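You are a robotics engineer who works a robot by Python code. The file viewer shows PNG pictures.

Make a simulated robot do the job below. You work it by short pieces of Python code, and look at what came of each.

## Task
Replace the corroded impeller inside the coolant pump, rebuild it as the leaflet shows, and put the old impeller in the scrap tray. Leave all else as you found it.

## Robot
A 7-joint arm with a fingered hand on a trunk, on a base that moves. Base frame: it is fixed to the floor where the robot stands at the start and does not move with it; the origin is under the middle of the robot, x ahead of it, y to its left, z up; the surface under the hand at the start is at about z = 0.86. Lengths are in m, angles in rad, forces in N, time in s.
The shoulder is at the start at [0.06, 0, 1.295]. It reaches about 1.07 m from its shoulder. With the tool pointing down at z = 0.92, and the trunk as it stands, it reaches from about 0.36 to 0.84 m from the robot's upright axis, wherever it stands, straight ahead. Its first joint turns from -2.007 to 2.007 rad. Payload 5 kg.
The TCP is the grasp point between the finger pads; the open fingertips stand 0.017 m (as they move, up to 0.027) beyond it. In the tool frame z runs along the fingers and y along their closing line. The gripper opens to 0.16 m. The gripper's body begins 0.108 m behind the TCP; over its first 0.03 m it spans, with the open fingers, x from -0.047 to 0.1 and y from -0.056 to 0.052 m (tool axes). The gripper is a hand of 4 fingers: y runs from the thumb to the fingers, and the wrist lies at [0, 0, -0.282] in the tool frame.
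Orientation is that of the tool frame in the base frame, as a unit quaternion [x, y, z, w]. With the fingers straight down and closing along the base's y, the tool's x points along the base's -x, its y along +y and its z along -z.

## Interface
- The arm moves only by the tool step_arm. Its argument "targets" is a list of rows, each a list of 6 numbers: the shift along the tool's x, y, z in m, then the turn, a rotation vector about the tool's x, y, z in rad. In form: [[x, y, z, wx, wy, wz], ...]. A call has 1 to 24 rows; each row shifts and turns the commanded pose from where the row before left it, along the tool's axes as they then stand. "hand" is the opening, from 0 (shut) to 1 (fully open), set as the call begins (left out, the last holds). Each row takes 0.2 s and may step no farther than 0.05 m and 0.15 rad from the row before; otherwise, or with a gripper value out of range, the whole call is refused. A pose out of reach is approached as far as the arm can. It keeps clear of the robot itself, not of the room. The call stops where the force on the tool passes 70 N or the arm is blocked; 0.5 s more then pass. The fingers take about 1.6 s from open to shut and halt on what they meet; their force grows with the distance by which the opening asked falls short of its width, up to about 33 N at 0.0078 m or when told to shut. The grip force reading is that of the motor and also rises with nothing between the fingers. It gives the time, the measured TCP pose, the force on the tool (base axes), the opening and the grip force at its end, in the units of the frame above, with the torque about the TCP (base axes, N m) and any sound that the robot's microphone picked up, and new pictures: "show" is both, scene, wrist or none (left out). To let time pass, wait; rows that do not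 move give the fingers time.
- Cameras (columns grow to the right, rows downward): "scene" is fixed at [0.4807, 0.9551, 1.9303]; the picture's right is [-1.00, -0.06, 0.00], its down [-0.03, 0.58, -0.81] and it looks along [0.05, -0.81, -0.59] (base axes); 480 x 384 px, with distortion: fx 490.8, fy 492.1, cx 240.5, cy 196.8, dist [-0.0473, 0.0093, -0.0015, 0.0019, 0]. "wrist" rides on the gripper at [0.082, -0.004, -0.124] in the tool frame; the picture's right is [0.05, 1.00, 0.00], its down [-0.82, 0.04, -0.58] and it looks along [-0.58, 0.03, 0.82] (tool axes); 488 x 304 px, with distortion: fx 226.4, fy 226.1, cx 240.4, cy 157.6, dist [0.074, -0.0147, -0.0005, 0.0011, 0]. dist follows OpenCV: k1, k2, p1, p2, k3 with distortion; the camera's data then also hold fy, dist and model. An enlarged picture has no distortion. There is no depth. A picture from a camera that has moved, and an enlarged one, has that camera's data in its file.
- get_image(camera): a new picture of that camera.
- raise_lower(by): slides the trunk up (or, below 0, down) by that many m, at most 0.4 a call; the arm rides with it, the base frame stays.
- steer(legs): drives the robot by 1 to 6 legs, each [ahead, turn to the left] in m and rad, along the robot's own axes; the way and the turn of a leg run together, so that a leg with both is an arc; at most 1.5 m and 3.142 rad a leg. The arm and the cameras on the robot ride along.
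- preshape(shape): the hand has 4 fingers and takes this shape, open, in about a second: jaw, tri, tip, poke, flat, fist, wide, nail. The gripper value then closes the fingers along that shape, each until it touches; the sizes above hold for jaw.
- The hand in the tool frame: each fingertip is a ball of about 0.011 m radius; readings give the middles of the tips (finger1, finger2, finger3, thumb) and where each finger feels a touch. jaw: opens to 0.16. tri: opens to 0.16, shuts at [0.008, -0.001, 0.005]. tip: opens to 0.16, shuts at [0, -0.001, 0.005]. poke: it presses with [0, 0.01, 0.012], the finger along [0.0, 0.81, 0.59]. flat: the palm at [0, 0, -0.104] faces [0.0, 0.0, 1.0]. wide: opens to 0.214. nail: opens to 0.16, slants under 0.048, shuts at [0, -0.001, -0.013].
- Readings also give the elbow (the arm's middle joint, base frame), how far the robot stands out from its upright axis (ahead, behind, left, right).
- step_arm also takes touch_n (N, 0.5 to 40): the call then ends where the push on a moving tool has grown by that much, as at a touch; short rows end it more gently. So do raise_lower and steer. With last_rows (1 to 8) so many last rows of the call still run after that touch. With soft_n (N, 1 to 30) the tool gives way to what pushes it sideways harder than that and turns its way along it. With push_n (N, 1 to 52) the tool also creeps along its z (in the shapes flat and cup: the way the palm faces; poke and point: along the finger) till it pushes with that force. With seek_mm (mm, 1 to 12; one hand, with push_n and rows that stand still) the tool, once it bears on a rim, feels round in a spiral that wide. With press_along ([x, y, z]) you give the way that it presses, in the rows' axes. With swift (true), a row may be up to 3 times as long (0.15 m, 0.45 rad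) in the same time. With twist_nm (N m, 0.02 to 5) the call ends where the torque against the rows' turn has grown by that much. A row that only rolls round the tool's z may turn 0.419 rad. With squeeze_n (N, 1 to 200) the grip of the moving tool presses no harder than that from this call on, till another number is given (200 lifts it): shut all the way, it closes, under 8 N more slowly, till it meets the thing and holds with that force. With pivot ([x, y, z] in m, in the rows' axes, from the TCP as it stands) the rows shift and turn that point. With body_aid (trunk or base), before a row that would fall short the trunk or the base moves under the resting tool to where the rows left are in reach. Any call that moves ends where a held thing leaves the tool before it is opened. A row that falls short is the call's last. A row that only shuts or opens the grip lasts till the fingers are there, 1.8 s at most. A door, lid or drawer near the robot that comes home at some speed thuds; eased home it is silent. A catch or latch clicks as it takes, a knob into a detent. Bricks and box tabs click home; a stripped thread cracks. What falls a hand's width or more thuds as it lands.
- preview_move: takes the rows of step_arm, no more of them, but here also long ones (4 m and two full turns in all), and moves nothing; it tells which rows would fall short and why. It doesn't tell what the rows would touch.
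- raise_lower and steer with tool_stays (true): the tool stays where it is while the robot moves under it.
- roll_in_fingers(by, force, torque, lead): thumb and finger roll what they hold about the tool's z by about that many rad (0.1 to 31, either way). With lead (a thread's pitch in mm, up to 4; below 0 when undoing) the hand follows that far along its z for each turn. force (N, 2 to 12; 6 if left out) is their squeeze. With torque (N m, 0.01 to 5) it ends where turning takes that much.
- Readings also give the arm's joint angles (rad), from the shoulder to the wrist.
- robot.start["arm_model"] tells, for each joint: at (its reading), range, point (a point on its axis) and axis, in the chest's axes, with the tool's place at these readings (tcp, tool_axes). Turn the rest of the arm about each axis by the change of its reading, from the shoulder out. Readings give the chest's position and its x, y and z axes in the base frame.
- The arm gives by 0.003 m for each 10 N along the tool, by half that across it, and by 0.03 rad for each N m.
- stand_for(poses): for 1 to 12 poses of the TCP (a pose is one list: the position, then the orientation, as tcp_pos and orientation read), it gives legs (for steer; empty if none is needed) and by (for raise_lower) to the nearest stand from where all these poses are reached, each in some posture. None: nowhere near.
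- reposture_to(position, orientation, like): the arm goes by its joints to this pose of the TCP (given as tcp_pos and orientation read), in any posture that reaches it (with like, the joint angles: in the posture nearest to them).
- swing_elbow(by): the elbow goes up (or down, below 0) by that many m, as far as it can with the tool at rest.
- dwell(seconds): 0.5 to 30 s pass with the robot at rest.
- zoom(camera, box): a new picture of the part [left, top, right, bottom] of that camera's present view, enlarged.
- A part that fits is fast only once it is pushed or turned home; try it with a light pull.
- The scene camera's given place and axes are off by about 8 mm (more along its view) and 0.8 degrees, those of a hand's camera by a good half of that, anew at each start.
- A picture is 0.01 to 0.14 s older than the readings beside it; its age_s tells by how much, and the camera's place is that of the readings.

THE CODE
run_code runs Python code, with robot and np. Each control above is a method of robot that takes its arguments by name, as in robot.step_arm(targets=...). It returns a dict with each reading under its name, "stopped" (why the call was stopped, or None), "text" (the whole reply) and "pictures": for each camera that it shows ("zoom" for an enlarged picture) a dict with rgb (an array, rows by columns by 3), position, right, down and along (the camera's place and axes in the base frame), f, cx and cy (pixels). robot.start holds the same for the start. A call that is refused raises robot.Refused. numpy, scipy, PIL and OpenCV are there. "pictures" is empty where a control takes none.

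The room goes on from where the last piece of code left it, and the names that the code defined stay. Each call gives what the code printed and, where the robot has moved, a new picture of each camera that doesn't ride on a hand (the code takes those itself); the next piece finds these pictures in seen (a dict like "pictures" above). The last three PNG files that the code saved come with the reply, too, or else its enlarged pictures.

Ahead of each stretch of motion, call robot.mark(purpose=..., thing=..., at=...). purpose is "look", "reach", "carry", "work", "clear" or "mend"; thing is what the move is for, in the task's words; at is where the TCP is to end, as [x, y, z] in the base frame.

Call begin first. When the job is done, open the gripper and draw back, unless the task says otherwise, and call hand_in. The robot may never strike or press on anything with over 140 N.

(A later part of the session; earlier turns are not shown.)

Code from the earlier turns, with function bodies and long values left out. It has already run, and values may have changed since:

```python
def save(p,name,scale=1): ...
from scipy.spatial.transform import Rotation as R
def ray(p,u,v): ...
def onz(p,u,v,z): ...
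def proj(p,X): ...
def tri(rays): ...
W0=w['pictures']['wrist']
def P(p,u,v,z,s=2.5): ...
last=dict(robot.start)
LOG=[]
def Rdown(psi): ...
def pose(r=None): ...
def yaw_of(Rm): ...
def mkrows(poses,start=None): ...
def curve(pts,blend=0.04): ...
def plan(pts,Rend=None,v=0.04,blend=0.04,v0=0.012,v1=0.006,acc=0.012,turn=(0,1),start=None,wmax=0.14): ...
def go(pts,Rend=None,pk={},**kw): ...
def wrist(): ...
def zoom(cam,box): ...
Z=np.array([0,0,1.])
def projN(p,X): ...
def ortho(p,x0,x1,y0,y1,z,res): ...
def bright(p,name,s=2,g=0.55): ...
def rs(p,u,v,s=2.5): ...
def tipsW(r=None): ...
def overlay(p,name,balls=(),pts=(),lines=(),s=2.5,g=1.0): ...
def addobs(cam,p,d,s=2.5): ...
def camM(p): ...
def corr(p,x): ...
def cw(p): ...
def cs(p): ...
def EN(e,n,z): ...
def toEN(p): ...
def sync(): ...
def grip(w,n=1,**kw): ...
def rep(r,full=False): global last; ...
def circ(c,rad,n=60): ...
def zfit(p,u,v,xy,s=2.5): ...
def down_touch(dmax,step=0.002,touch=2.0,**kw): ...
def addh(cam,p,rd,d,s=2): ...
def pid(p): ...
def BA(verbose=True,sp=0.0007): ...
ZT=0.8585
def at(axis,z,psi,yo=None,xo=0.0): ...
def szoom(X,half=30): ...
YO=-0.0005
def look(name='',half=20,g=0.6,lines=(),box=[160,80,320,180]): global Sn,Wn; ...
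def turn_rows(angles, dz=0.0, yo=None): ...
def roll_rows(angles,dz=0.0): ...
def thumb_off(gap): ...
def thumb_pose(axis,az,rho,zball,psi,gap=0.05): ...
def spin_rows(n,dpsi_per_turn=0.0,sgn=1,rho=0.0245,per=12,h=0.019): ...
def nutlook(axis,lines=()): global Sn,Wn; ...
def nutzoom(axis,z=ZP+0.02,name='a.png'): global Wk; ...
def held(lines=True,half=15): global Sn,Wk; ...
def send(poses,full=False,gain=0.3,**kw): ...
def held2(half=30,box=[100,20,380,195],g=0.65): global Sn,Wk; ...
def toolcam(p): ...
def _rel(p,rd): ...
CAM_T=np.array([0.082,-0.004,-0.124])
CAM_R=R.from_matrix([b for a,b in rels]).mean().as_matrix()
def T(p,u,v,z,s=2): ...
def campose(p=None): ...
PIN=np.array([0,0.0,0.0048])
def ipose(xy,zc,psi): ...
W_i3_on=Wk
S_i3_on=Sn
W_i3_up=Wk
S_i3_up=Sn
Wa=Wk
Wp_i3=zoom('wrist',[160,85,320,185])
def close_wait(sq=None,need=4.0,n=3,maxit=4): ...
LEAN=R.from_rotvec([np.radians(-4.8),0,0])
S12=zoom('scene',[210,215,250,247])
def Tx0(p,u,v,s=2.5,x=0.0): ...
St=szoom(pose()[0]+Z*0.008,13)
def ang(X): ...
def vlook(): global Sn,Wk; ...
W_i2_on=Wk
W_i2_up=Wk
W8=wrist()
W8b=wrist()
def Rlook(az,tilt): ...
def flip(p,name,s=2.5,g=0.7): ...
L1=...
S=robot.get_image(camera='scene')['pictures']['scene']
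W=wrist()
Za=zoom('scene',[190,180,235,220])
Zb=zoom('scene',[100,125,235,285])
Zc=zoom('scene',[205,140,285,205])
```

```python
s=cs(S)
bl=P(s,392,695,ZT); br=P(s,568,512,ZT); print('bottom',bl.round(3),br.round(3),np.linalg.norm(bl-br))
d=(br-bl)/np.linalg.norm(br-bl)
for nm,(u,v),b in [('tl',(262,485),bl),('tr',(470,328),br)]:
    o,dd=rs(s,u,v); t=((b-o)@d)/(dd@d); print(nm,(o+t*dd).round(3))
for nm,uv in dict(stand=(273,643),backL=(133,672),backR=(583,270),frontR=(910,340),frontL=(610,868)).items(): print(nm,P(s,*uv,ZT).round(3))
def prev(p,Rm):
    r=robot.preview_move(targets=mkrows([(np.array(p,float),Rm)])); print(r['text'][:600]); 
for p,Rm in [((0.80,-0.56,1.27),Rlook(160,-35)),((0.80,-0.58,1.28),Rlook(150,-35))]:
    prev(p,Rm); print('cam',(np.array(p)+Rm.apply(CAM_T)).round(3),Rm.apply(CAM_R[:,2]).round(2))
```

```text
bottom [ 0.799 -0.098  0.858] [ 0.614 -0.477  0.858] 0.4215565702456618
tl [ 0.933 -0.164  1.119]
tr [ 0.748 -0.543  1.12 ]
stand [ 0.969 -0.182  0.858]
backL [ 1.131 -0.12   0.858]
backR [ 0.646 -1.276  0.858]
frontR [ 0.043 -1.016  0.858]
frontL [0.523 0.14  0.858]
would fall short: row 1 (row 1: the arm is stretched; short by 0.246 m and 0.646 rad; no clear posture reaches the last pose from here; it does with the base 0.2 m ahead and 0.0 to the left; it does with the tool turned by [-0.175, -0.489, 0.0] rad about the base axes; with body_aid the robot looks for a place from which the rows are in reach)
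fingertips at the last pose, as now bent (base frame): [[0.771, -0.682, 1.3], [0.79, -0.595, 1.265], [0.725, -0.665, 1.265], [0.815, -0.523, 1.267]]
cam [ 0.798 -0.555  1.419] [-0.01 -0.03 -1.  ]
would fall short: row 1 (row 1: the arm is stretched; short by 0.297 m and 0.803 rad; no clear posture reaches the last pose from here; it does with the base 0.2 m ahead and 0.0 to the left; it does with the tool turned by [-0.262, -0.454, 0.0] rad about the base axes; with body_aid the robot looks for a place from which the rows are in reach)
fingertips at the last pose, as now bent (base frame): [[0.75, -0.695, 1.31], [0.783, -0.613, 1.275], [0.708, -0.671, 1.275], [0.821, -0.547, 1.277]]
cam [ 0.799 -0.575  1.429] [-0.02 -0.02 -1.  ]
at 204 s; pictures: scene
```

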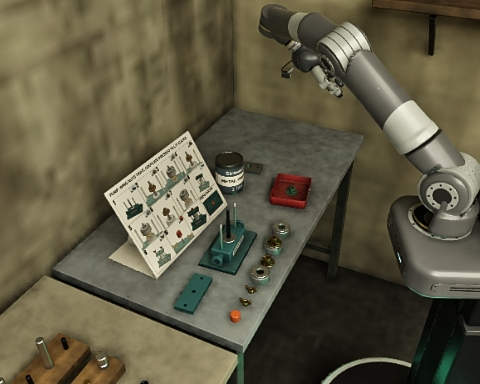

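```python
for p,Rm in [((0.62,-0.58,1.25),Rlook(150,-25)),((0.62,-0.56,1.24),Rlook(145,-28)),((0.60,-0.55,1.24),Rlook(145,-25)),((0.58,-0.54,1.24),Rlook(140,-25))]:
    prev(p,Rm); print('cam',(np.array(p)+Rm.apply(CAM_T)).round(3),Rm.apply(CAM_R[:,2]).round(2))
```

```text
every row is in reach
fingertips at the last pose, as now bent (base frame): [[0.574, -0.697, 1.277], [0.603, -0.612, 1.245], [0.527, -0.67, 1.251], [0.64, -0.546, 1.247]]
cam [ 0.641 -0.587  1.397] [-0.17  0.06 -0.98]
every row is in reach
fingertips at the last pose, as now bent (base frame): [[0.563, -0.672, 1.268], [0.6, -0.591, 1.235], [0.52, -0.642, 1.239], [0.643, -0.528, 1.237]]
cam [ 0.634 -0.565  1.388] [-0.12  0.05 -0.99]
every row is in reach
fingertips at the last pose, as now bent (base frame): [[0.544, -0.663, 1.266], [0.58, -0.581, 1.235], [0.5, -0.632, 1.241], [0.623, -0.518, 1.236]]
cam [ 0.62  -0.559  1.387] [-0.16  0.08 -0.98]
every row is in reach
fingertips at the last pose, as now bent (base frame): [[0.515, -0.648, 1.266], [0.557, -0.569, 1.235], [0.473, -0.613, 1.241], [0.606, -0.51, 1.236]]
cam [ 0.599 -0.551  1.387] [-0.16  0.09 -0.98]
at 204 s; pictures: scene
```

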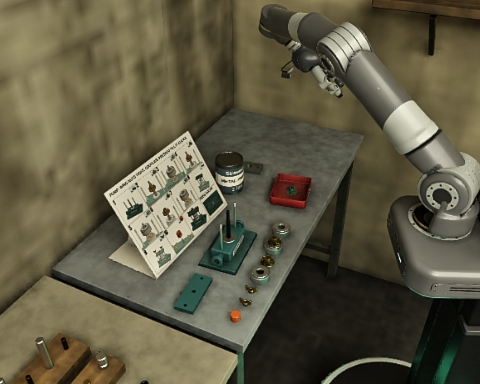

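```python
robot.mark(purpose='look',thing='new impeller',at=[0.62,-0.58,1.25])
r=go([np.array([0.62,-0.58,1.25])],Rlook(150,-25),pk=dict(v=0.045,v0=0.02,v1=0.015),hand=1.0,squeeze_n=200)
L2=wrist(); flip(L2,'a.png')
```

```text
t=206.5 enz [-0.3168  0.1308  1.2502] yaw 149.7 tilt [-5.48 23.52] F [-0.1 -0.2  0.4] M [0.0, 0.0, 0.01] gap 0.1599 ff 0.1 tips [0.0002, 0.09, 0.006] [-0.0007, -0.0932, 0.0042] j7 0.68  {}
at 206 s; pictures: scene, a.png
```

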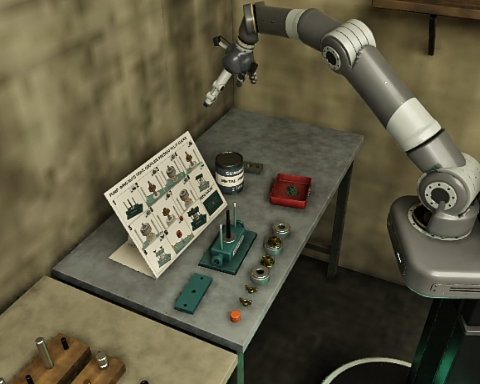

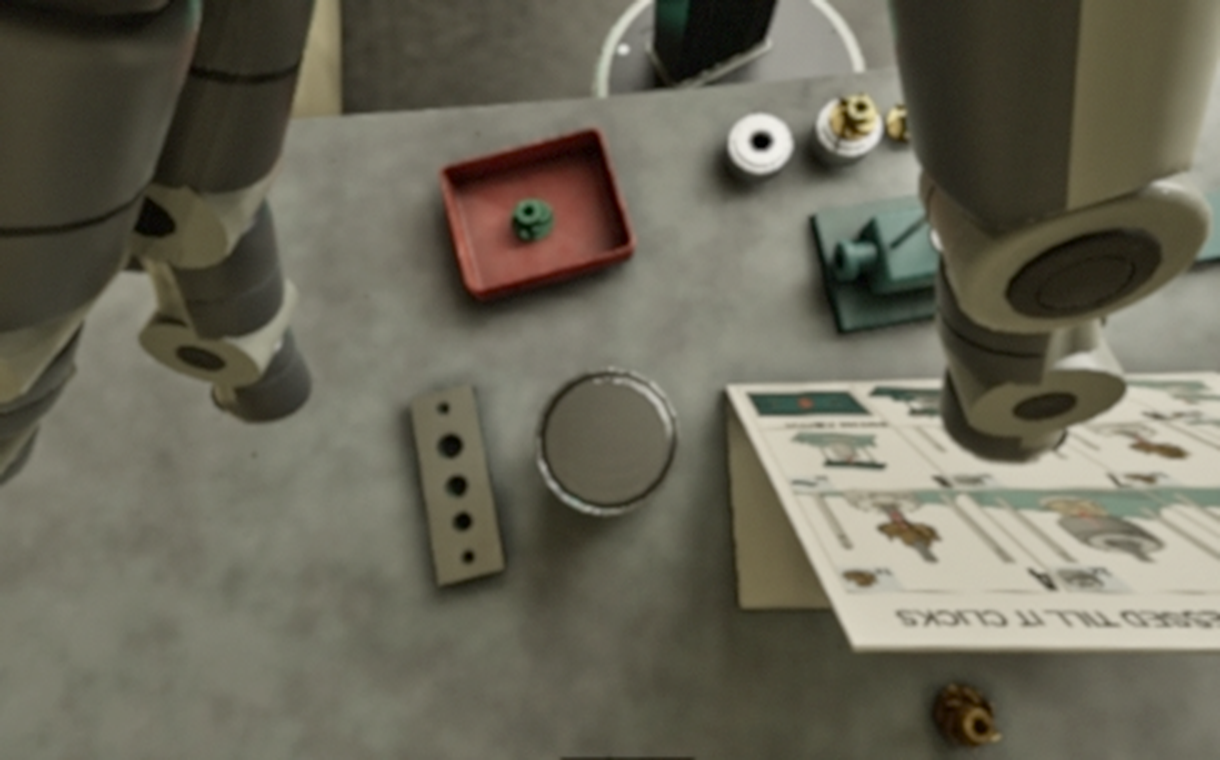

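```python
L2z=zoom('wrist',[62,0,142,50]); save(L2z,'a.png',2)
L2y=zoom('wrist',[40,0,240,125]); save(L2y,'b.png',2)
w=cw(L2)
def F(p,u,v,z): return P(p,1219-u,759-v,z)
print('imp',F(w,962,712,ZT+0.005))
for nm,uv,z in [('leaf br',(728,386),ZT),('stand r',(740,607),ZT),('top r',(853,648),1.12),('top l',(1219,650),1.12),('can',(608,442),ZT+0.115)]: print(nm,F(w,*uv,z).round(3))
```

```text
imp [ 0.9318 -0.4369  0.8635]
leaf br [ 0.614 -0.467  0.858]
stand r [ 0.787 -0.555  0.858]
top r [ 0.75  -0.535  1.12 ]
top l [ 0.814 -0.404  1.12 ]
can [ 0.615 -0.59   0.974]
at 206 s; pictures: a.png, b.png
```

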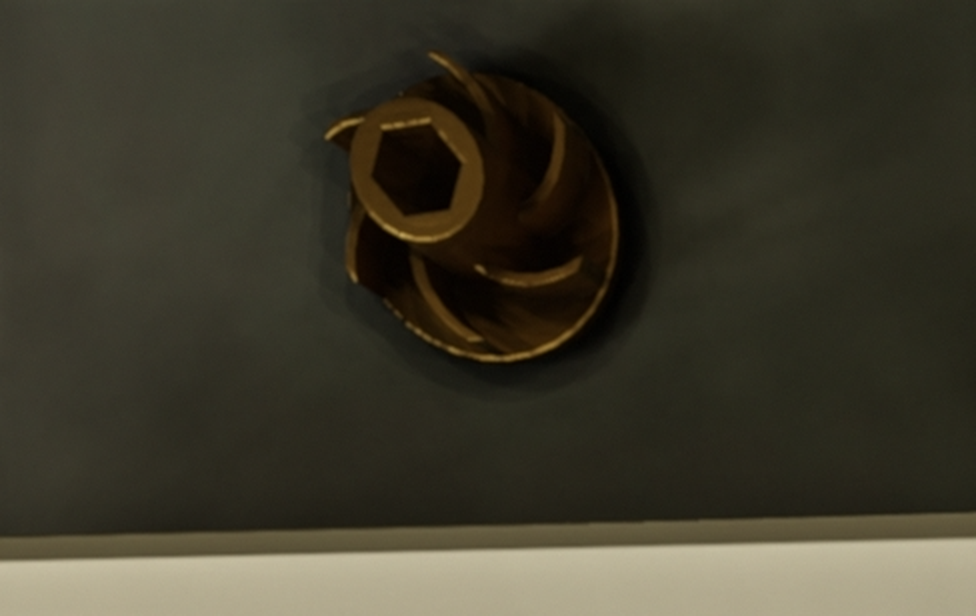

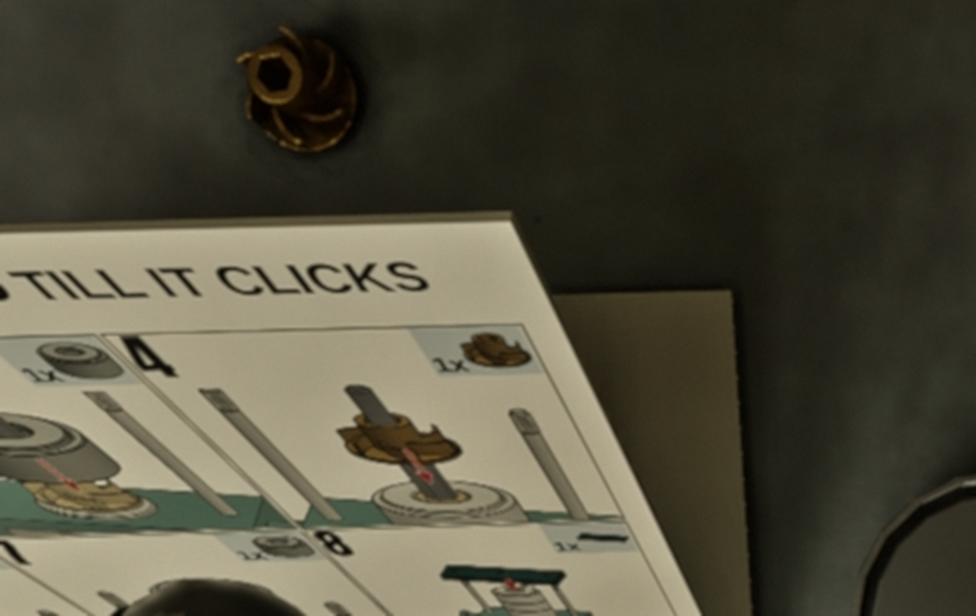

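```python
print(robot.start['arm_model'])
wz=cw(L2z)
print('hub top',P(wz,417,169,ZT+0.022,2).round(4))
for uv in [(432,53),(327,137),(355,280),(481,340),(578,260),(557,115)]: print(P(wz,*uv,ZT+0.0112,2).round(4))
for uv in [(384,124),(432,119),(465,163),(450,209),(405,215),(370,173)]: print('hex',P(wz,*uv,ZT+0.022,2).round(4))
S=robot.get_image(camera='scene')['pictures']['scene']; s=cs(S)
bright(zoom('scene',[200,0,300,130]),'a.png',2,0.6)
bright(zoom('scene',[0,220,100,320]),'b.png',2,0.6)
bright(zoom('scene',[280,200,480,384]),'c.png',2,0.5)
print(last['text'])
```

```text
{'at': [0.70162, 0.70546, -0.72449, 1.50866, 0.12846, 1.31842, 2.81452], 'range': [[-1.95477, 1.95477], [-0.31416, 2.70526], [-2.56563, 2.56563], [0.03491, 2.56563], [-2.86234, 2.86234], [-2.86234, 2.86234], [-3.00197, 3.00197]], 'point': [[0.06, 0.0001, -0.0999], [0.06, 0.0002, 0.0001], [0.1174, -0.0484, 0.0884], [0.2519, -0.1963, 0.2755], [0.2762, -0.3237, 0.2517], [0.2865, -0.5639, 0.1348], [0.2865, -0.5639, 0.0648]], 'axis': [[0.0, -0.0001, -1.0], [0.6454, 0.7638, -0.0001], [0.4952, -0.4184, 0.7614], [0.8687, 0.2463, -0.4297], [0.0385, -0.8985, -0.4372], [0.8201, -0.2782, -0.5001], [0.0, -0.0002, -1.0]], 'slides': [False, False, False, False, False, False, False], 'tcp': [0.2865, -0.5639, -0.1469], 'tool_axes': [[-1.0, -0.0001, 0.0], [-0.0001, 1.0, -0.0002], [0.0, -0.0002, -1.0]]}
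hub top [ 0.9354 -0.4362  0.8805]
[ 0.955  -0.4449  0.8697]
[ 0.9524 -0.4228  0.8697]
[ 0.9323 -0.4145  0.8697]
[ 0.9152 -0.4277  0.8697]
[ 0.9181 -0.4486  0.8697]
[ 0.938  -0.4577  0.8697]
hex [ 0.9433 -0.4352  0.8805]
hex [ 0.9404 -0.4424  0.8805]
hex [ 0.9326 -0.4434  0.8805]
hex [ 0.9281 -0.4375  0.8805]
hex [ 0.9306 -0.4306  0.8805]
hex [ 0.9384 -0.4292  0.8805]
clock: 206.5
tcp_pos: [0.6186, -0.5783, 1.2502]
orientation: [0.943, -0.255, 0.208, 0.058]
ft_force: [-0.2, 0.0, 0.4]
moment: [0.0, 0.0, 0.01]
finger_gap: 0.1599
finger_force: 0.1
shape: tip
fingertips: [[0.0299, 0.1255, -0.0147], [0.0002, 0.09, 0.006], [-0.0298, 0.125, -0.0148], [-0.0007, -0.0932, 0.0042]]
joint angles: [0.625, 0.803, -0.452, 1.0, 0.223, 1.199, 0.681]
elbow: [0.2967, -0.1911, 1.5374]
joints allow a turn about the tool's z of: [2.618, -4.189]
trunk travel left (down, up): [-0.901, 0.089]
robot x, y, heading: [-0.0008, -0.0032, 0.001]
stands out: [0.688, 0.302, 0.345, 0.714]
chest position: [-0.0004, -0.0001, 1.2924]
chest axes: [[1.0, 0.0, 0.0001], [0.0, 1.0, 0.0], [-0.0001, 0.0, 1.0]]
at 206 s; pictures: a.png, b.png, c.png
```

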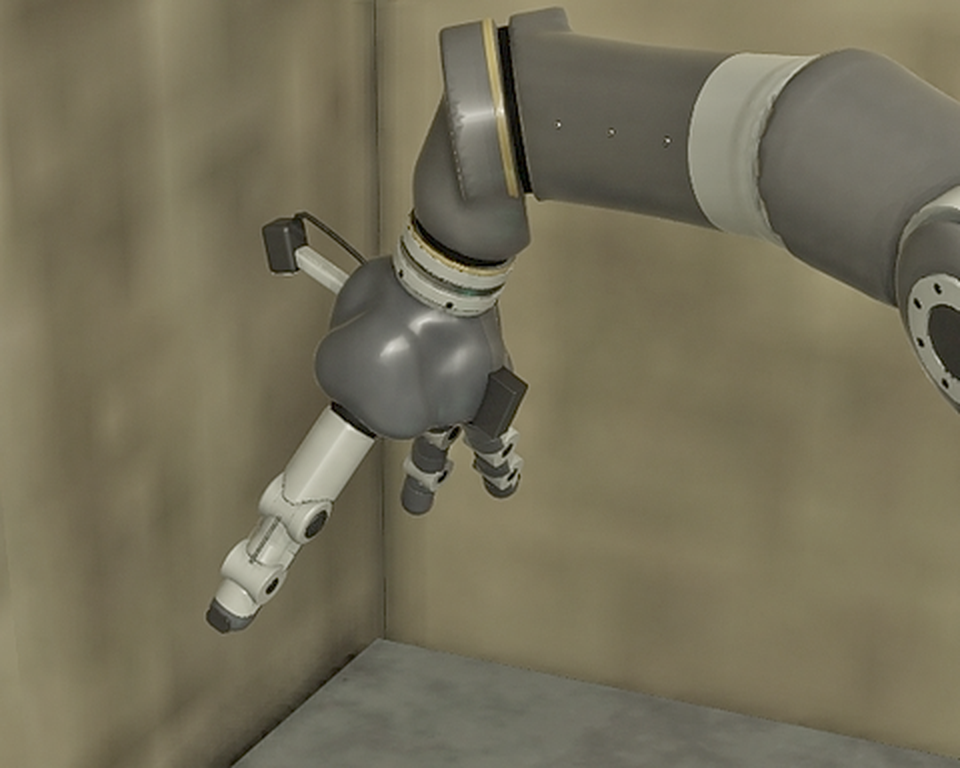

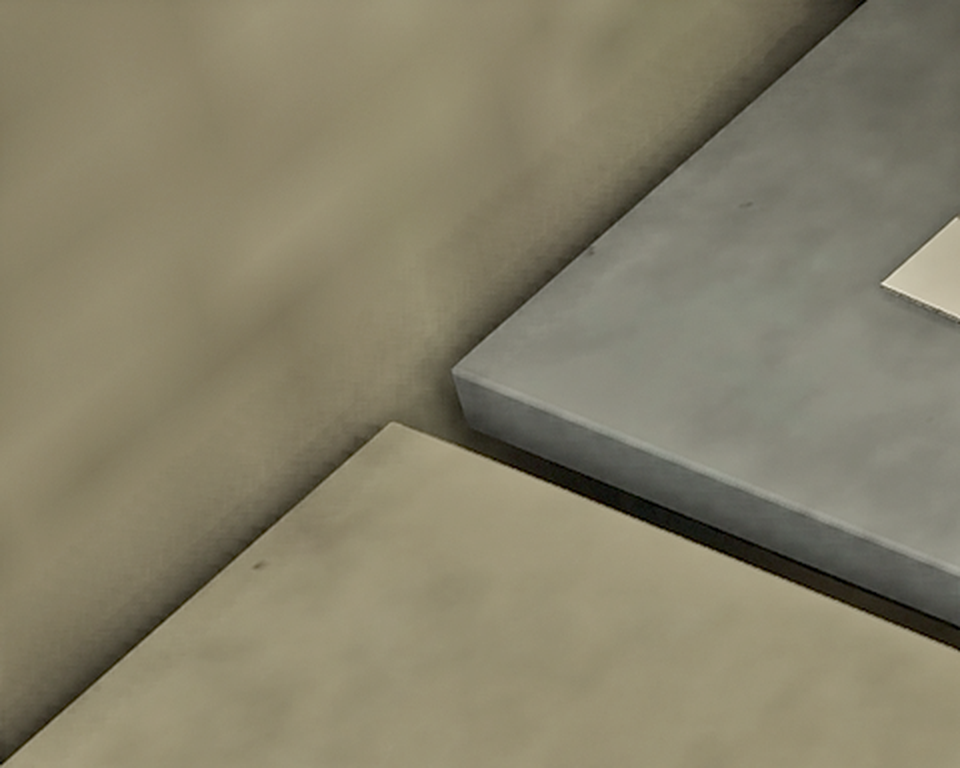

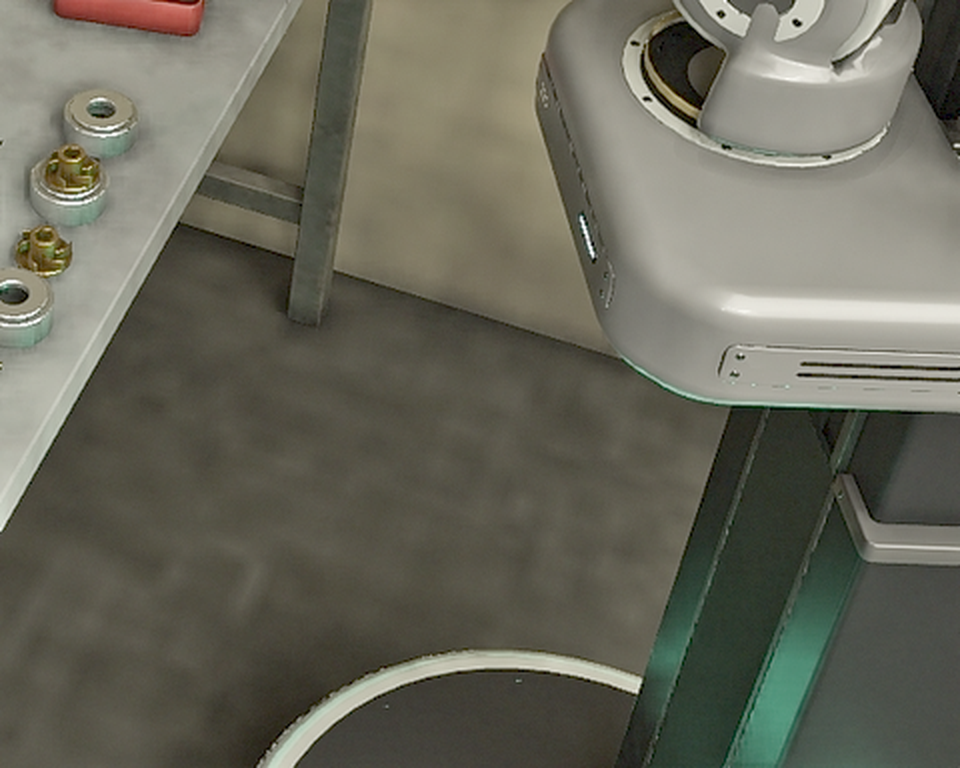

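```python
def tile(ps,name,g=0.6,cols=2):
    ims=[(255*(p['rgb']/255.)**g).astype(np.uint8) for p in ps]
    h=max(i.shape[0] for i in ims); w=max(i.shape[1] for i in ims)
    rows=(len(ims)+cols-1)//cols; A=np.zeros((rows*h,cols*w,3),np.uint8)
    for k,i in enumerate(ims): A[(k//cols)*h:(k//cols)*h+i.shape[0],(k%cols)*w:(k%cols)*w+i.shape[1]]=i
    save({'rgb':A},name,1.4)
tile([W_i3_on,W_i3_up,Wa,Wp_i3,W_i2_on,W_i2_up],'a.png')
tile([S_i3_on,S_i3_up,St,S12],'b.png')
for r in LOG:
    if 128<r['clock']<203:
        p,Rm=pose(r); print('%.1f'%r['clock'],toEN(p),'yaw %.0f'%np.degrees(yaw_of(Rm)),r['shape'],r['finger_gap'],r['finger_force'],r['ft_force'],(r['stopped'] or '')[:20])
print(PIN,LEAN.as_rotvec(degrees=True),YO)
```

```text
129.8 [ 0.0177 -0.134   0.8912] yaw 60 tip 0.0171 10.0 [-1.0, -0.6, 0.3] 
131.3 [ 0.0176 -0.134   0.8896] yaw 60 tip 0.0402 0.0 [0.3, 0.1, 0.0] 
133.6 [-0.0001  0.0007  1.0483] yaw 72 tip 0.0401 0.1 [-1.0, 0.0, -0.3] 
134.5 [0.0003 0.0004 1.0485] yaw 73 jaw 0.1588 0.0 [-0.1, 0.6, -0.1] 
136.2 [0.0007 0.0002 0.952 ] yaw 73 jaw 0.0769 6.6 [-1.0, -0.1, 0.7] 
138.1 [-0.0001  0.      0.953 ] yaw 73 jaw 0.0493 8.1 [-0.3, 0.4, 0.1] 
138.6 [ 0.0013 -0.0006  0.9526] yaw 73 jaw 0.0465 14.4 [0.4, -0.5, -1.1] 
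142.3 [-0.0514 -0.135   0.8812] yaw 72 jaw 0.0457 14.0 [-1.1, -0.4, -1.7] 
143.6 [-0.0515 -0.1348  0.881 ] yaw 72 jaw 0.0747 0.1 [0.2, 0.3, -0.4] 
146.0 [0.0014 0.0026 1.0444] yaw 60 jaw 0.0741 0.1 [-0.9, -0.3, 0.7] 
146.9 [0.0004 0.0007 1.0451] yaw 60 tip 0.1598 0.1 [-0.1, 0.5, 0.2] 
148.6 [-0.0003  0.0005  0.9677] yaw 60 tip 0.0633 0.0 [1.1, -1.0, 0.6] 
151.0 [-0.0002  0.0006  0.968 ] yaw 60 tip 0.0174 10.3 [0.4, 0.0, 0.9] 
153.6 [ 0.     -0.0002  1.0424] yaw 60 tip 0.0003 4.8 [-0.2, -0.2, 0.0] stopped in row 11: t
154.5 [ 0.0004 -0.0002  1.0425] yaw 60 nail 0.1596 0.0 [-0.3, -0.3, -0.2] 
156.6 [ 0.0002 -0.0006  0.9715] yaw 72 nail 0.0472 0.0 [0.3, -0.7, -0.8] 
157.6 [ 0.0001 -0.0003  0.9711] yaw 72 nail 0.034 0.0 [0.2, -0.2, 0.1] 
158.5 [ 0.0001 -0.0003  0.9711] yaw 72 tip 0.1602 0.1 [-0.1, -0.7, -0.4] 
160.4 [-0.0015  0.0003  0.953 ] yaw 48 tip 0.064 0.0 [-0.5, 0.2, 0.2] 
162.7 [-0.0004  0.0005  0.9537] yaw 48 tip 0.0396 12.1 [1.5, -1.0, 1.2] 
165.1 [-0.0007 -0.0007  0.9971] yaw 42 tip 0.0386 12.1 [1.3, -1.0, -0.6] 
168.1 [-0.052  -0.1342  0.904 ] yaw 42 tip 0.0376 12.0 [-0.1, -0.2, -0.7] 
169.8 [-0.0514 -0.1359  0.905 ] yaw 42 tip 0.0545 0.0 [-0.6, -0.6, -0.4] 
172.0 [ 0.0009 -0.0011  1.0448] yaw 73 tip 0.0545 0.0 [0.3, 0.4, -0.4] 
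172.9 [ 0.0008 -0.0016  1.0451] yaw 72 jaw 0.1598 0.0 [-0.1, 0.2, 0.0] 
174.8 [-0.0004 -0.0006  0.9293] yaw 72 jaw 0.0695 11.1 [-0.2, 0.0, 0.5] 
176.5 [-0.0003 -0.0002  0.9294] yaw 72 jaw 0.0462 14.5 [0.7, 1.2, 0.1] 
180.3 [-0.1389 -0.1325  0.8806] yaw 72 jaw 0.045 13.8 [-0.4, -0.3, -2.3] 
181.7 [-0.139  -0.1325  0.8809] yaw 72 jaw 0.0745 0.0 [-1.3, 0.4, 0.2] 
184.4 [ 0.0001 -0.0014  1.0459] yaw 96 jaw 0.0744 0.1 [0.1, 0.6, 0.5] 
185.3 [-0.0001 -0.0016  1.0461] yaw 96 tip 0.16 0.0 [0.0, 0.0, 0.5] 
187.2 [0.0012 0.0013 0.9302] yaw 96 tip 0.0627 13.3 [-1.3, 0.6, 0.0] 
189.7 [0.0014 0.0014 0.9304] yaw 96 tip 0.04 11.9 [2.1, 0.1, 0.3] 
191.4 [ 0.0006 -0.0001  0.9528] yaw 96 tip 0.0392 11.7 [2.6, 1.0, -1.4] 
195.9 [-0.3667 -0.1056  0.9247] yaw 169 tip 0.0388 12.6 [-0.6, 0.4, -0.6] 
198.6 [-0.3714 -0.1043  0.8824] yaw 169 tip 0.0388 12.5 [-0.4, 0.3, 1.1] stopped in row 10: t
200.3 [-0.3713 -0.1044  0.882 ] yaw 169 tip 0.0451 0.0 [-0.6, 0.3, -0.3] 
[0.     0.     0.0048] [-4.8  0.   0. ] -0.0005
at 206 s; pictures: a.png, b.png
```

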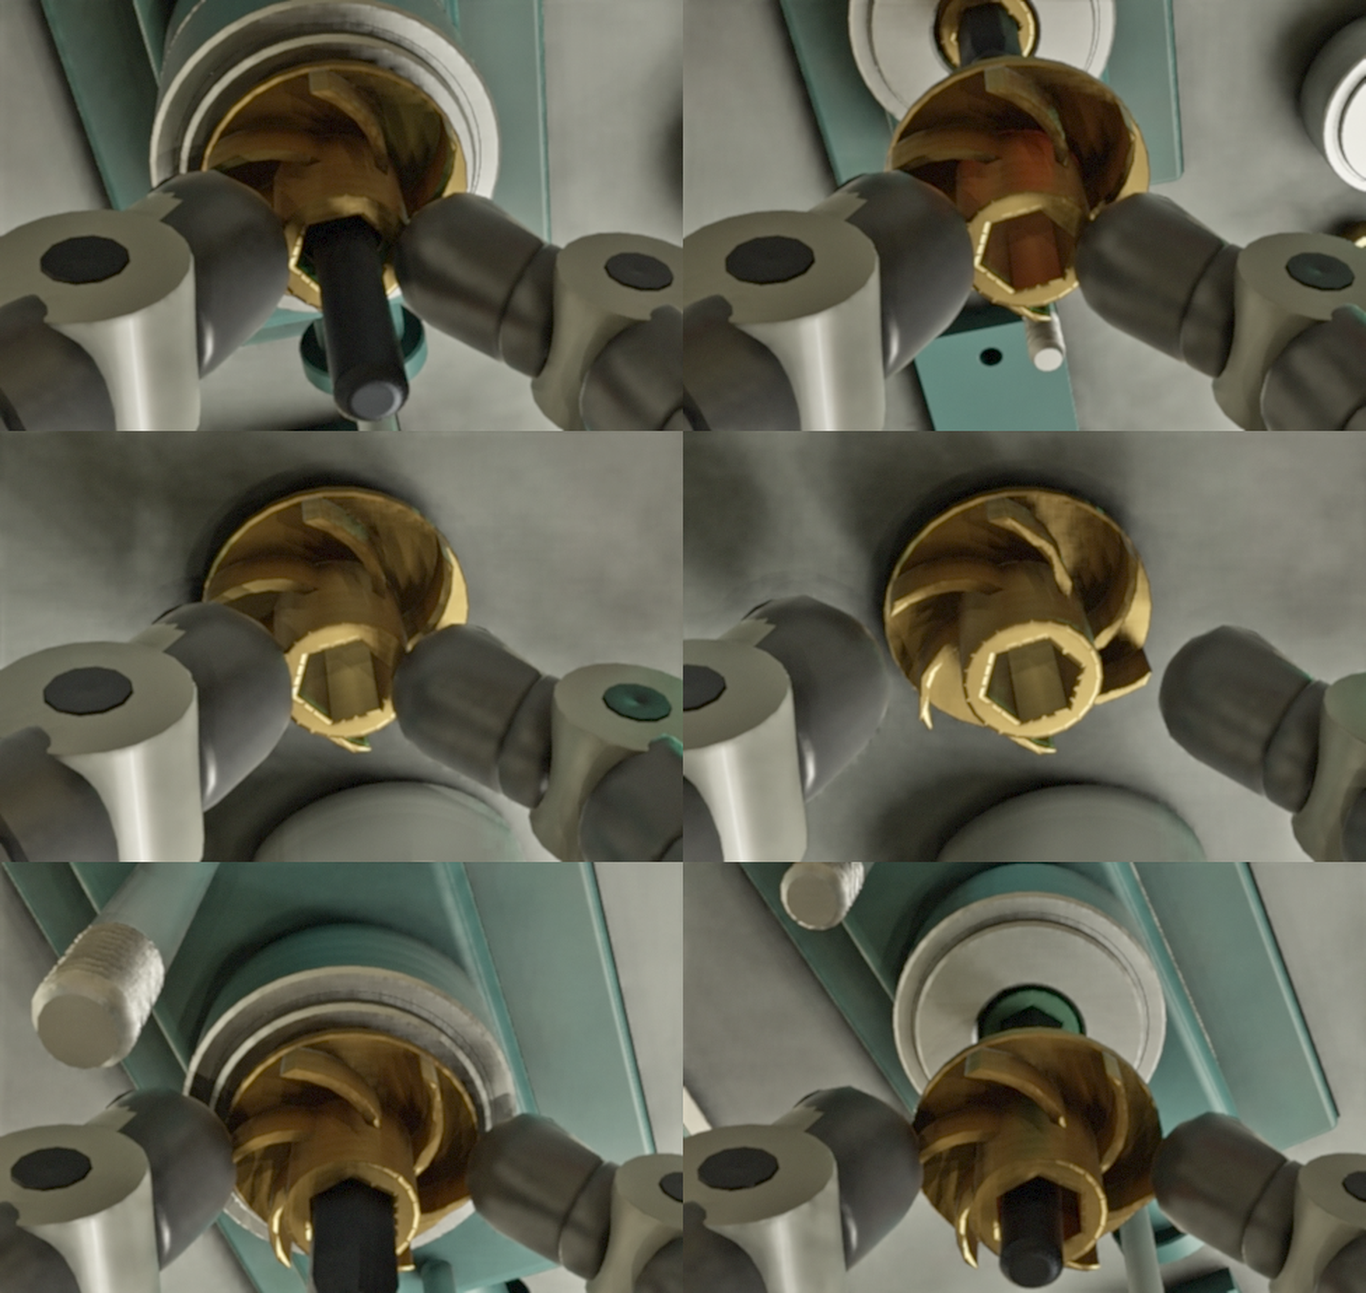

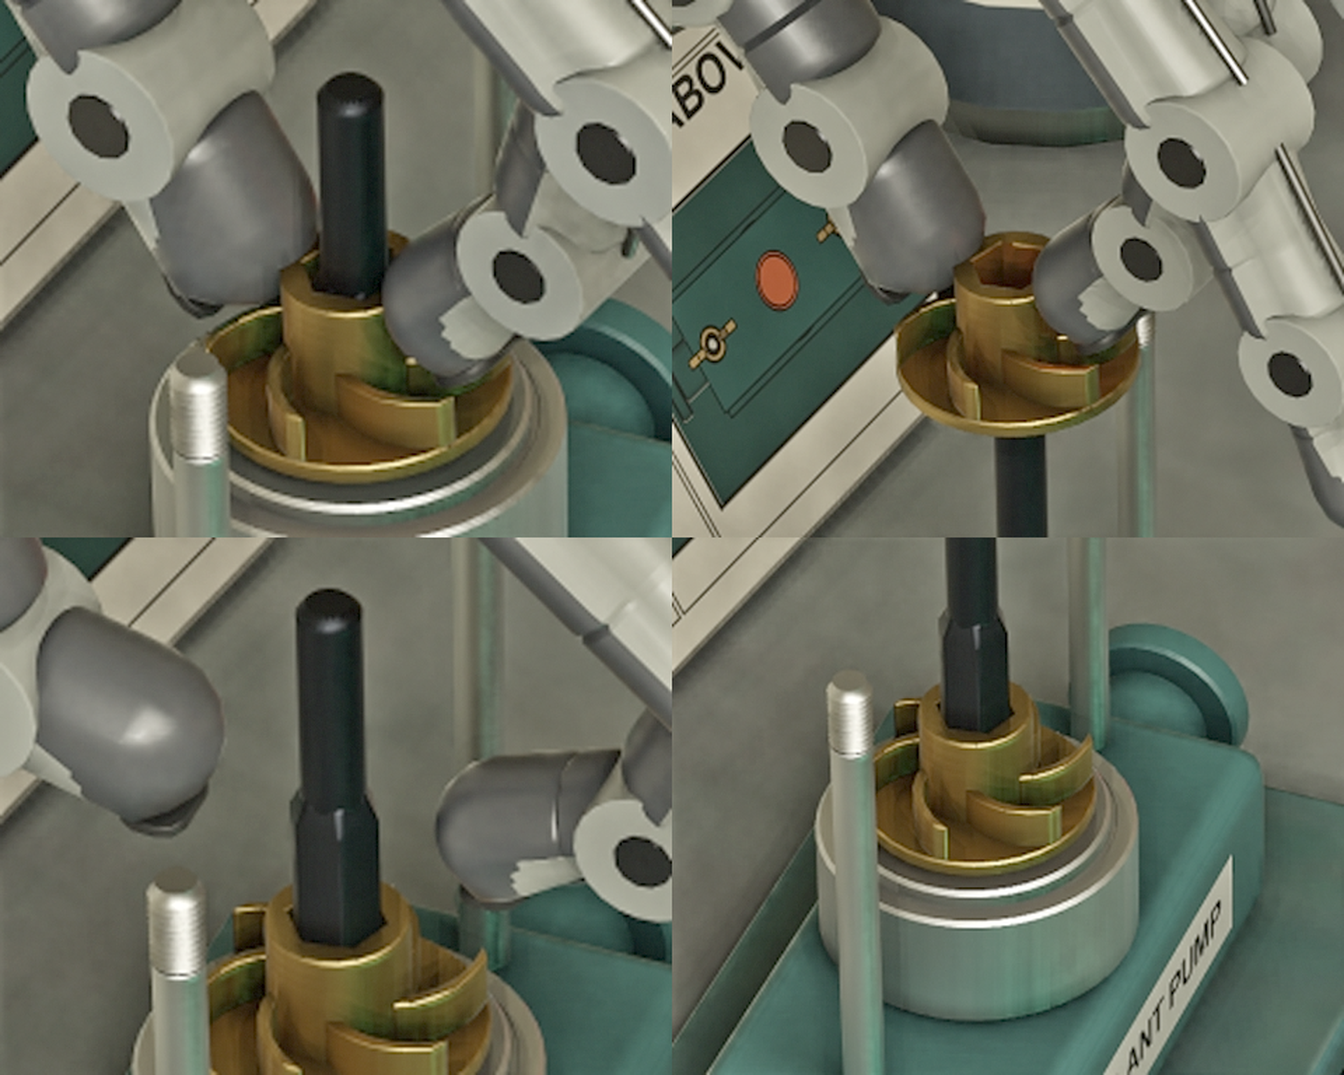

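```python
s=cs(S)
def onplane(o,d,p0,n): return o+d*((p0-o)@n)/(d@n)
FL=P(s,610,868,ZT); FR=P(s,910,340,ZT); U=(FL-FR)/np.linalg.norm(FL-FR); D=np.array([U[1],-U[0],0]); print('U',U,'D',D,np.degrees(np.arctan2(D[1],D[0])))
def ud(X): X=np.array(X,float); return np.array([(X-FL)@U,(X-FL)@D,X[2]]).round(4)
zc=zoom('scene',[280,200,480,384]); c=cs(zc)
f1,f2=P(c,180,224,0,2),P(c,615,357,0,2); print('side wall floor line',ud(f1),ud(f2),'leg foot',ud(P(c,320,325,0,2)),ud(P(c,288,320,0,2)))
za=zoom('scene',[200,0,300,130]); a=cs(za)
for uv in [(375,10),(380,300),(385,630)]:
    o,d=rs(a,*uv,2); print('corner',ud(onplane(o,d,(f1+f2)/2,U)))
print('table corner',ud(P(a,383,640,ZT,2)))
IM=np.array([0.9353,-0.4361,ZT]); print('impeller',ud(IM))
print('leaf top',ud([0.75,-0.535,1.12]),ud([0.814,-0.404,1.12]),ud([0.748,-0.543,1.12]),ud([0.933,-0.164,1.119]))
for y in (-0.12,0,0.12):
    print('y',y,'column',[onplane(*rs(c,*uv,2),np.array([0,y,0]),np.array([0,1.,0])).round(3) for uv in [(730,410),(620,760)]],'chest',[onplane(*rs(c,*uv,2),np.array([0,y,0]),np.array([0,1.,0])).round(3) for uv in [(537,100),(610,340),(730,405)]])
l=cw(L1)
for uv in [(930,675),(1050,540),(1060,480),(985,400),(1100,600)]:
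    o,d=rs(l,1219-uv[0],759-uv[1]); print(uv,[onplane(o,d,np.array([0,y,0]),np.array([0,1.,0])).round(3) for y in (-0.15,-0.1)])
zl=zoom('scene',[215,325,275,384]); bright(zl,'a.png',2,0.5)
zs=zoom('scene',[100,215,170,285]); bright(zs,'b.png',2,0.6)
for z in (0.2,0.25,0.3): print('ring',z,[P(c,*uv,z,2).round(3) for uv in [(258,765),(340,685),(490,650),(640,682)]])
```

```text
U [0.3833 0.9236 0.    ] D [ 0.9236 -0.3833  0.    ] -22.53960136549297
side wall floor line [-1.3057  0.2594  0.    ] [-1.3066 -0.3364  0.    ] leg foot [-1.1995  0.0252  0.    ] [-1.1903  0.0661  0.    ]
corner [-1.3062  0.6748  1.352 ]
corner [-1.3062  0.6746  1.1295]
corner [-1.3062  0.6749  0.8416]
table corner [-1.2564  0.6519  0.8585]
impeller [-0.374   0.6015  0.8585]
leaf top [-0.5363  0.4683  1.12  ] [-0.3908  0.4772  1.12  ] [-0.5445  0.4695  1.12  ] [-0.1235  0.4951  1.119 ]
y -0.12 column [array([-0.048, -0.12 ,  0.784]), array([-0.052, -0.12 ,  0.34 ])] chest [array([ 0.142, -0.12 ,  1.073]), array([ 0.053, -0.12 ,  0.852]), array([-0.047, -0.12 ,  0.789])]
y 0 column [array([ 0.011, -0.   ,  0.912]), array([0.008, 0.   , 0.518])] chest [array([0.18 , 0.   , 1.169]), array([ 0.101, -0.   ,  0.973]), array([0.012, 0.   , 0.917])]
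y 0.12 column [array([0.071, 0.12 , 1.04 ]), array([0.068, 0.12 , 0.697])] chest [array([0.218, 0.12 , 1.264]), array([0.149, 0.12 , 1.093]), array([0.072, 0.12 , 1.044])]
(930, 675) [array([-0.105, -0.15 ,  0.951]), array([-0.17 , -0.1  ,  0.903])]
(1050, 540) [array([ 0.008, -0.15 ,  1.142]), array([-0.043, -0.1  ,  1.119])]
(1060, 480) [array([ 0.01 , -0.15 ,  1.191]), array([-0.04 , -0.1  ,  1.174])]
(985, 400) [array([-0.069, -0.15 ,  1.236]), array([-0.13 , -0.1  ,  1.226])]
(1100, 600) [array([ 0.05 , -0.15 ,  1.118]), array([ 0.004, -0.1  ,  1.092])]
ring 0.2 [array([ 0.245, -0.192,  0.2  ]), array([ 0.158, -0.284,  0.2  ]), array([ 0.004, -0.332,  0.2  ]), array([-0.137, -0.302,  0.2  ])]
ring 0.25 [array([ 0.252, -0.159,  0.25 ]), array([ 0.167, -0.248,  0.25 ]), array([ 0.017, -0.295,  0.25 ]), array([-0.119, -0.266,  0.25 ])]
ring 0.3 [array([ 0.258, -0.126,  0.3  ]), array([ 0.176, -0.213,  0.3  ]), array([ 0.031, -0.258,  0.3  ]), array([-0.102, -0.23 ,  0.3  ])]
at 206 s; pictures: a.png, b.png
```

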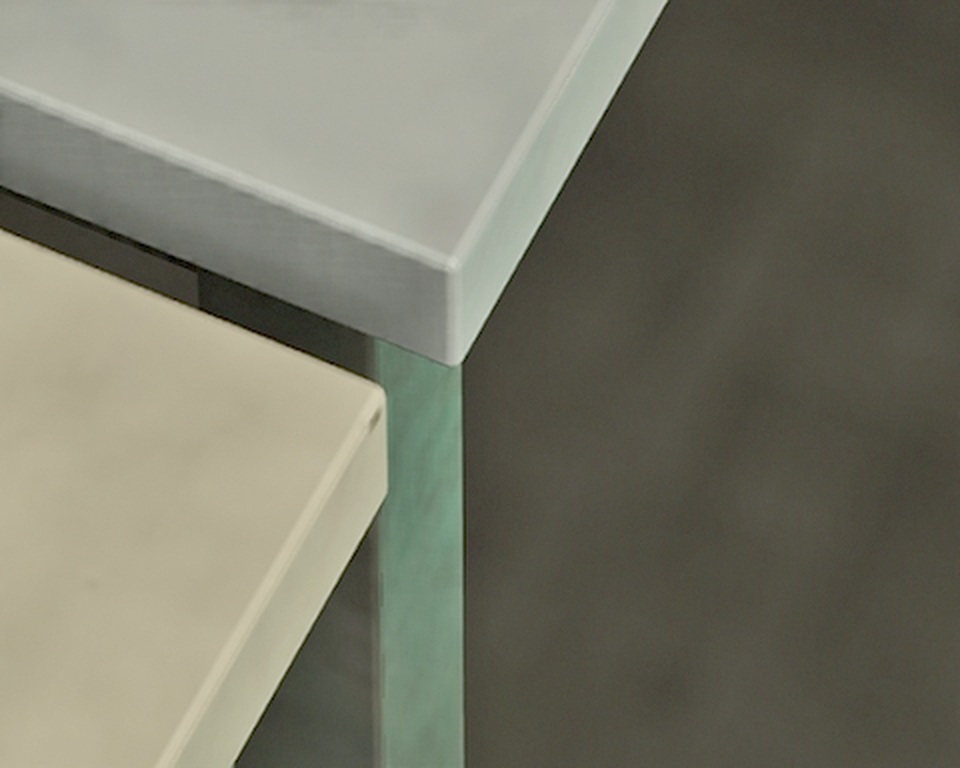

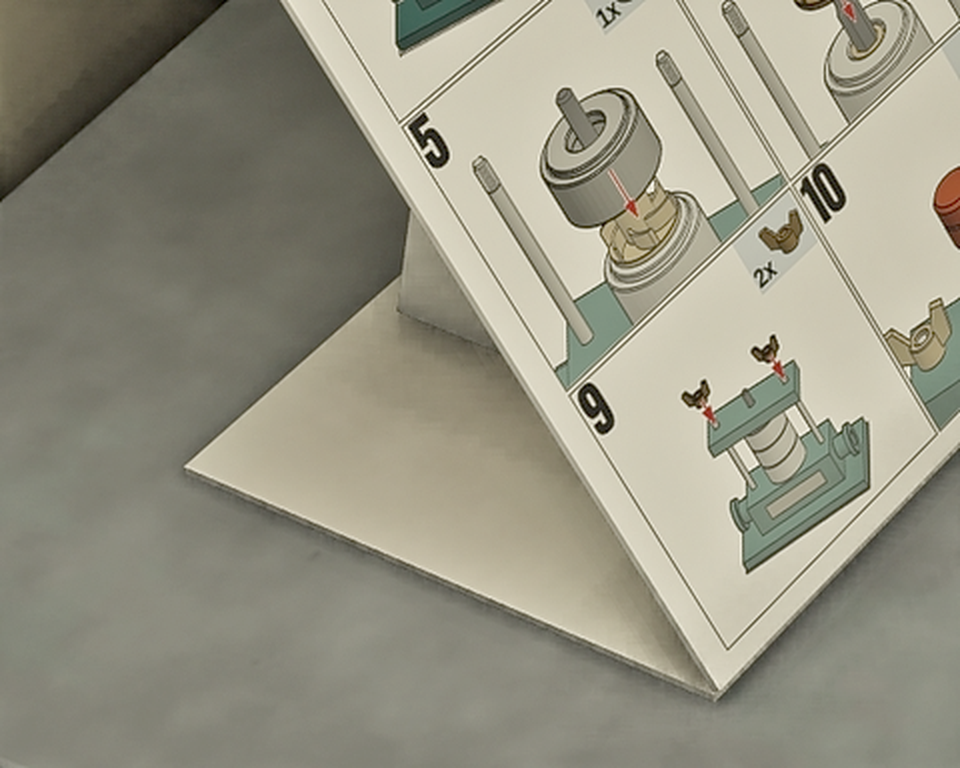

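```python
AM=robot.start['arm_model']
def fk(q,chest=np.array([0,0,1.2924]),head=0.0):
    Rc=R.from_euler('z',head); Rm=R.identity(); t=np.zeros(3); pts=[];axs=[]
    for i in range(7):
        p=Rm.apply(AM['point'][i])+t; a=Rm.apply(AM['axis'][i]); pts.append(p); axs.append(a)
        Ri=R.from_rotvec(a/np.linalg.norm(a)*(q[i]-AM['at'][i])); t=Ri.apply(t-p)+p; Rm=Ri*Rm
    tcp=Rm.apply(AM['tcp'])+t; Rt=Rm*R.from_matrix(np.array(AM['tool_axes']).T)
    return Rc.apply(pts)+chest,Rc.apply(axs),Rc.apply(tcp)+chest,Rc*Rt
pts,axs,tcp,Rt=fk(last['joint angles']); print(tcp.round(4),pose()[0]); print(pts.round(3),axs.round(2))
Wp=pts[5]; zw=szoom(Wp-Z*0.02,42); cz=cs(zw)
rt,dn=cz['right'],cz['down']; th=np.linspace(0,2*np.pi,40)
lines=[[Wp+r_*(np.cos(t)*rt+np.sin(t)*dn) for t in th] for r_ in (0.04,0.05,0.06,0.07)]+[[Wp,pts[4]],[Wp,tcp],[Wp,Wp+axs[5]*0.06]]
overlay(cz,'a.png',lines=lines,s=2,g=0.6)
RG=Rdown(np.radians(-28))*LEAN
print(robot.stand_for(poses=[[0.9353,-0.4361,0.889]+list(RG.as_quat()),[0.9353,-0.4361,1.17]+list(RG.as_quat())])['text'])
```

```text
[ 0.6189 -0.5775  1.2505] [ 0.6186 -0.5783  1.2502]
[[ 0.06   0.     1.192]
 [ 0.06   0.     1.293]
 [ 0.128 -0.049  1.373]
 [ 0.296 -0.191  1.536]
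 [ 0.376 -0.295  1.551]
 [ 0.517 -0.517  1.506]
 [ 0.542 -0.532  1.443]] [[ 0.   -0.   -1.  ]
 [ 0.59  0.81 -0.  ]
 [ 0.58 -0.42  0.69]
 [ 0.77  0.55 -0.31]
 [ 0.53 -0.83 -0.17]
 [ 0.98  0.06 -0.17]
 [ 0.36 -0.21 -0.91]]
legs: [[0.0, -0.644], [0.375, 0.0], [0.0, 0.644]]
by: 0.0
at 206 s; pictures: scene, a.png
```

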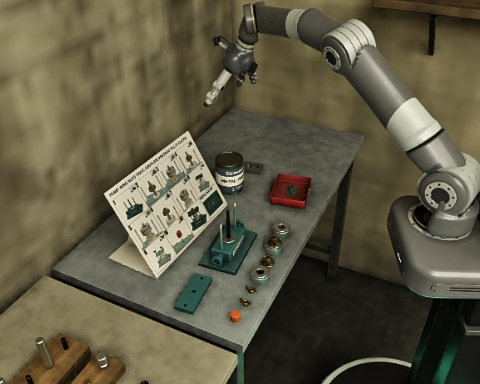

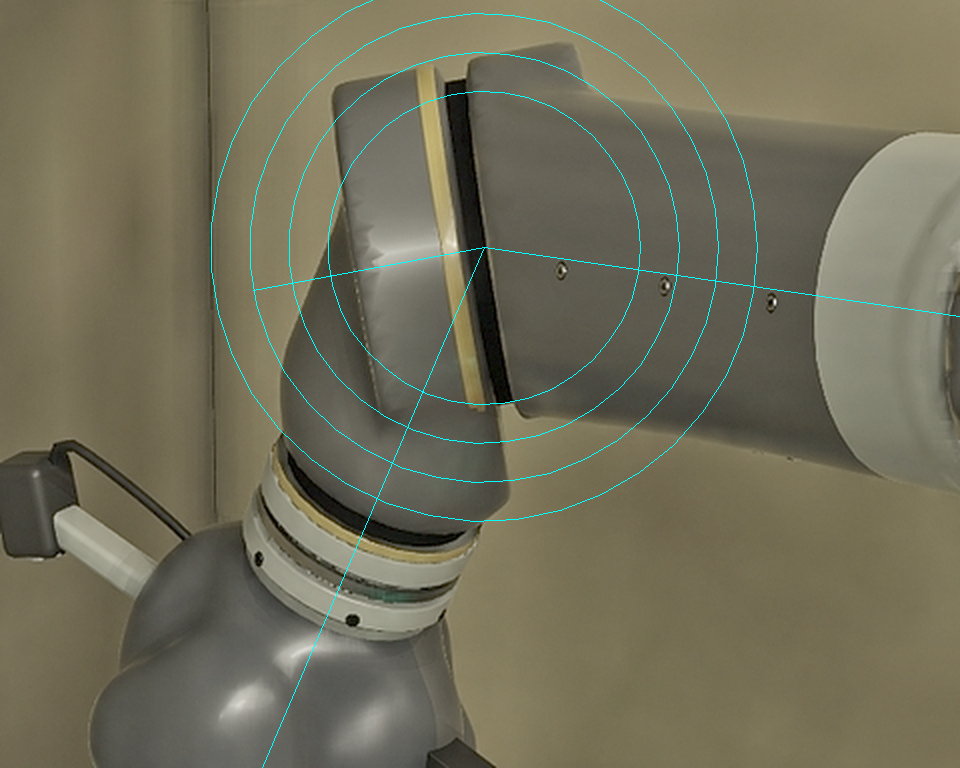

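```python
robot.mark(purpose='reach',thing='new impeller',at=[0.935,-0.436,0.889])
r=robot.steer(legs=[[0.08,-0.87],[0.22,0.0]],tool_stays=True); rep(r,True); sync()
L3=wrist(); L3z=zoom('wrist',[62,0,142,50]); save(L3z,'a.png',2)
```

```text
clock: 218.7
tcp_pos: [0.6187, -0.5786, 1.2504]
orientation: [0.943, -0.254, 0.208, 0.056]
ft_force: [0.5, 0.6, -0.3]
moment: [0.01, 0.01, 0.0]
finger_gap: 0.1599
finger_force: 0.1
shape: tip
fingertips: [[0.0299, 0.1255, -0.0147], [0.0002, 0.09, 0.006], [-0.0298, 0.125, -0.0148], [-0.0007, -0.0932, 0.0042]]
joint angles: [-0.3, -0.037, -0.222, 2.164, 0.007, 0.696, 0.99]
elbow: [0.2667, -0.267, 1.6777]
trunk travel left (down, up): [-0.901, 0.089]
robot x, y, heading: [0.2131, -0.2002, -0.873]
stands out: [0.629, 0.302, 0.345, 0.345]
chest position: [0.2113, -0.2006, 1.2928]
chest axes: [[0.6423, -0.7664, -0.0005], [0.7664, 0.6423, -0.0001], [0.0004, -0.0003, 1.0]]
at 219 s; pictures: scene, a.png
```

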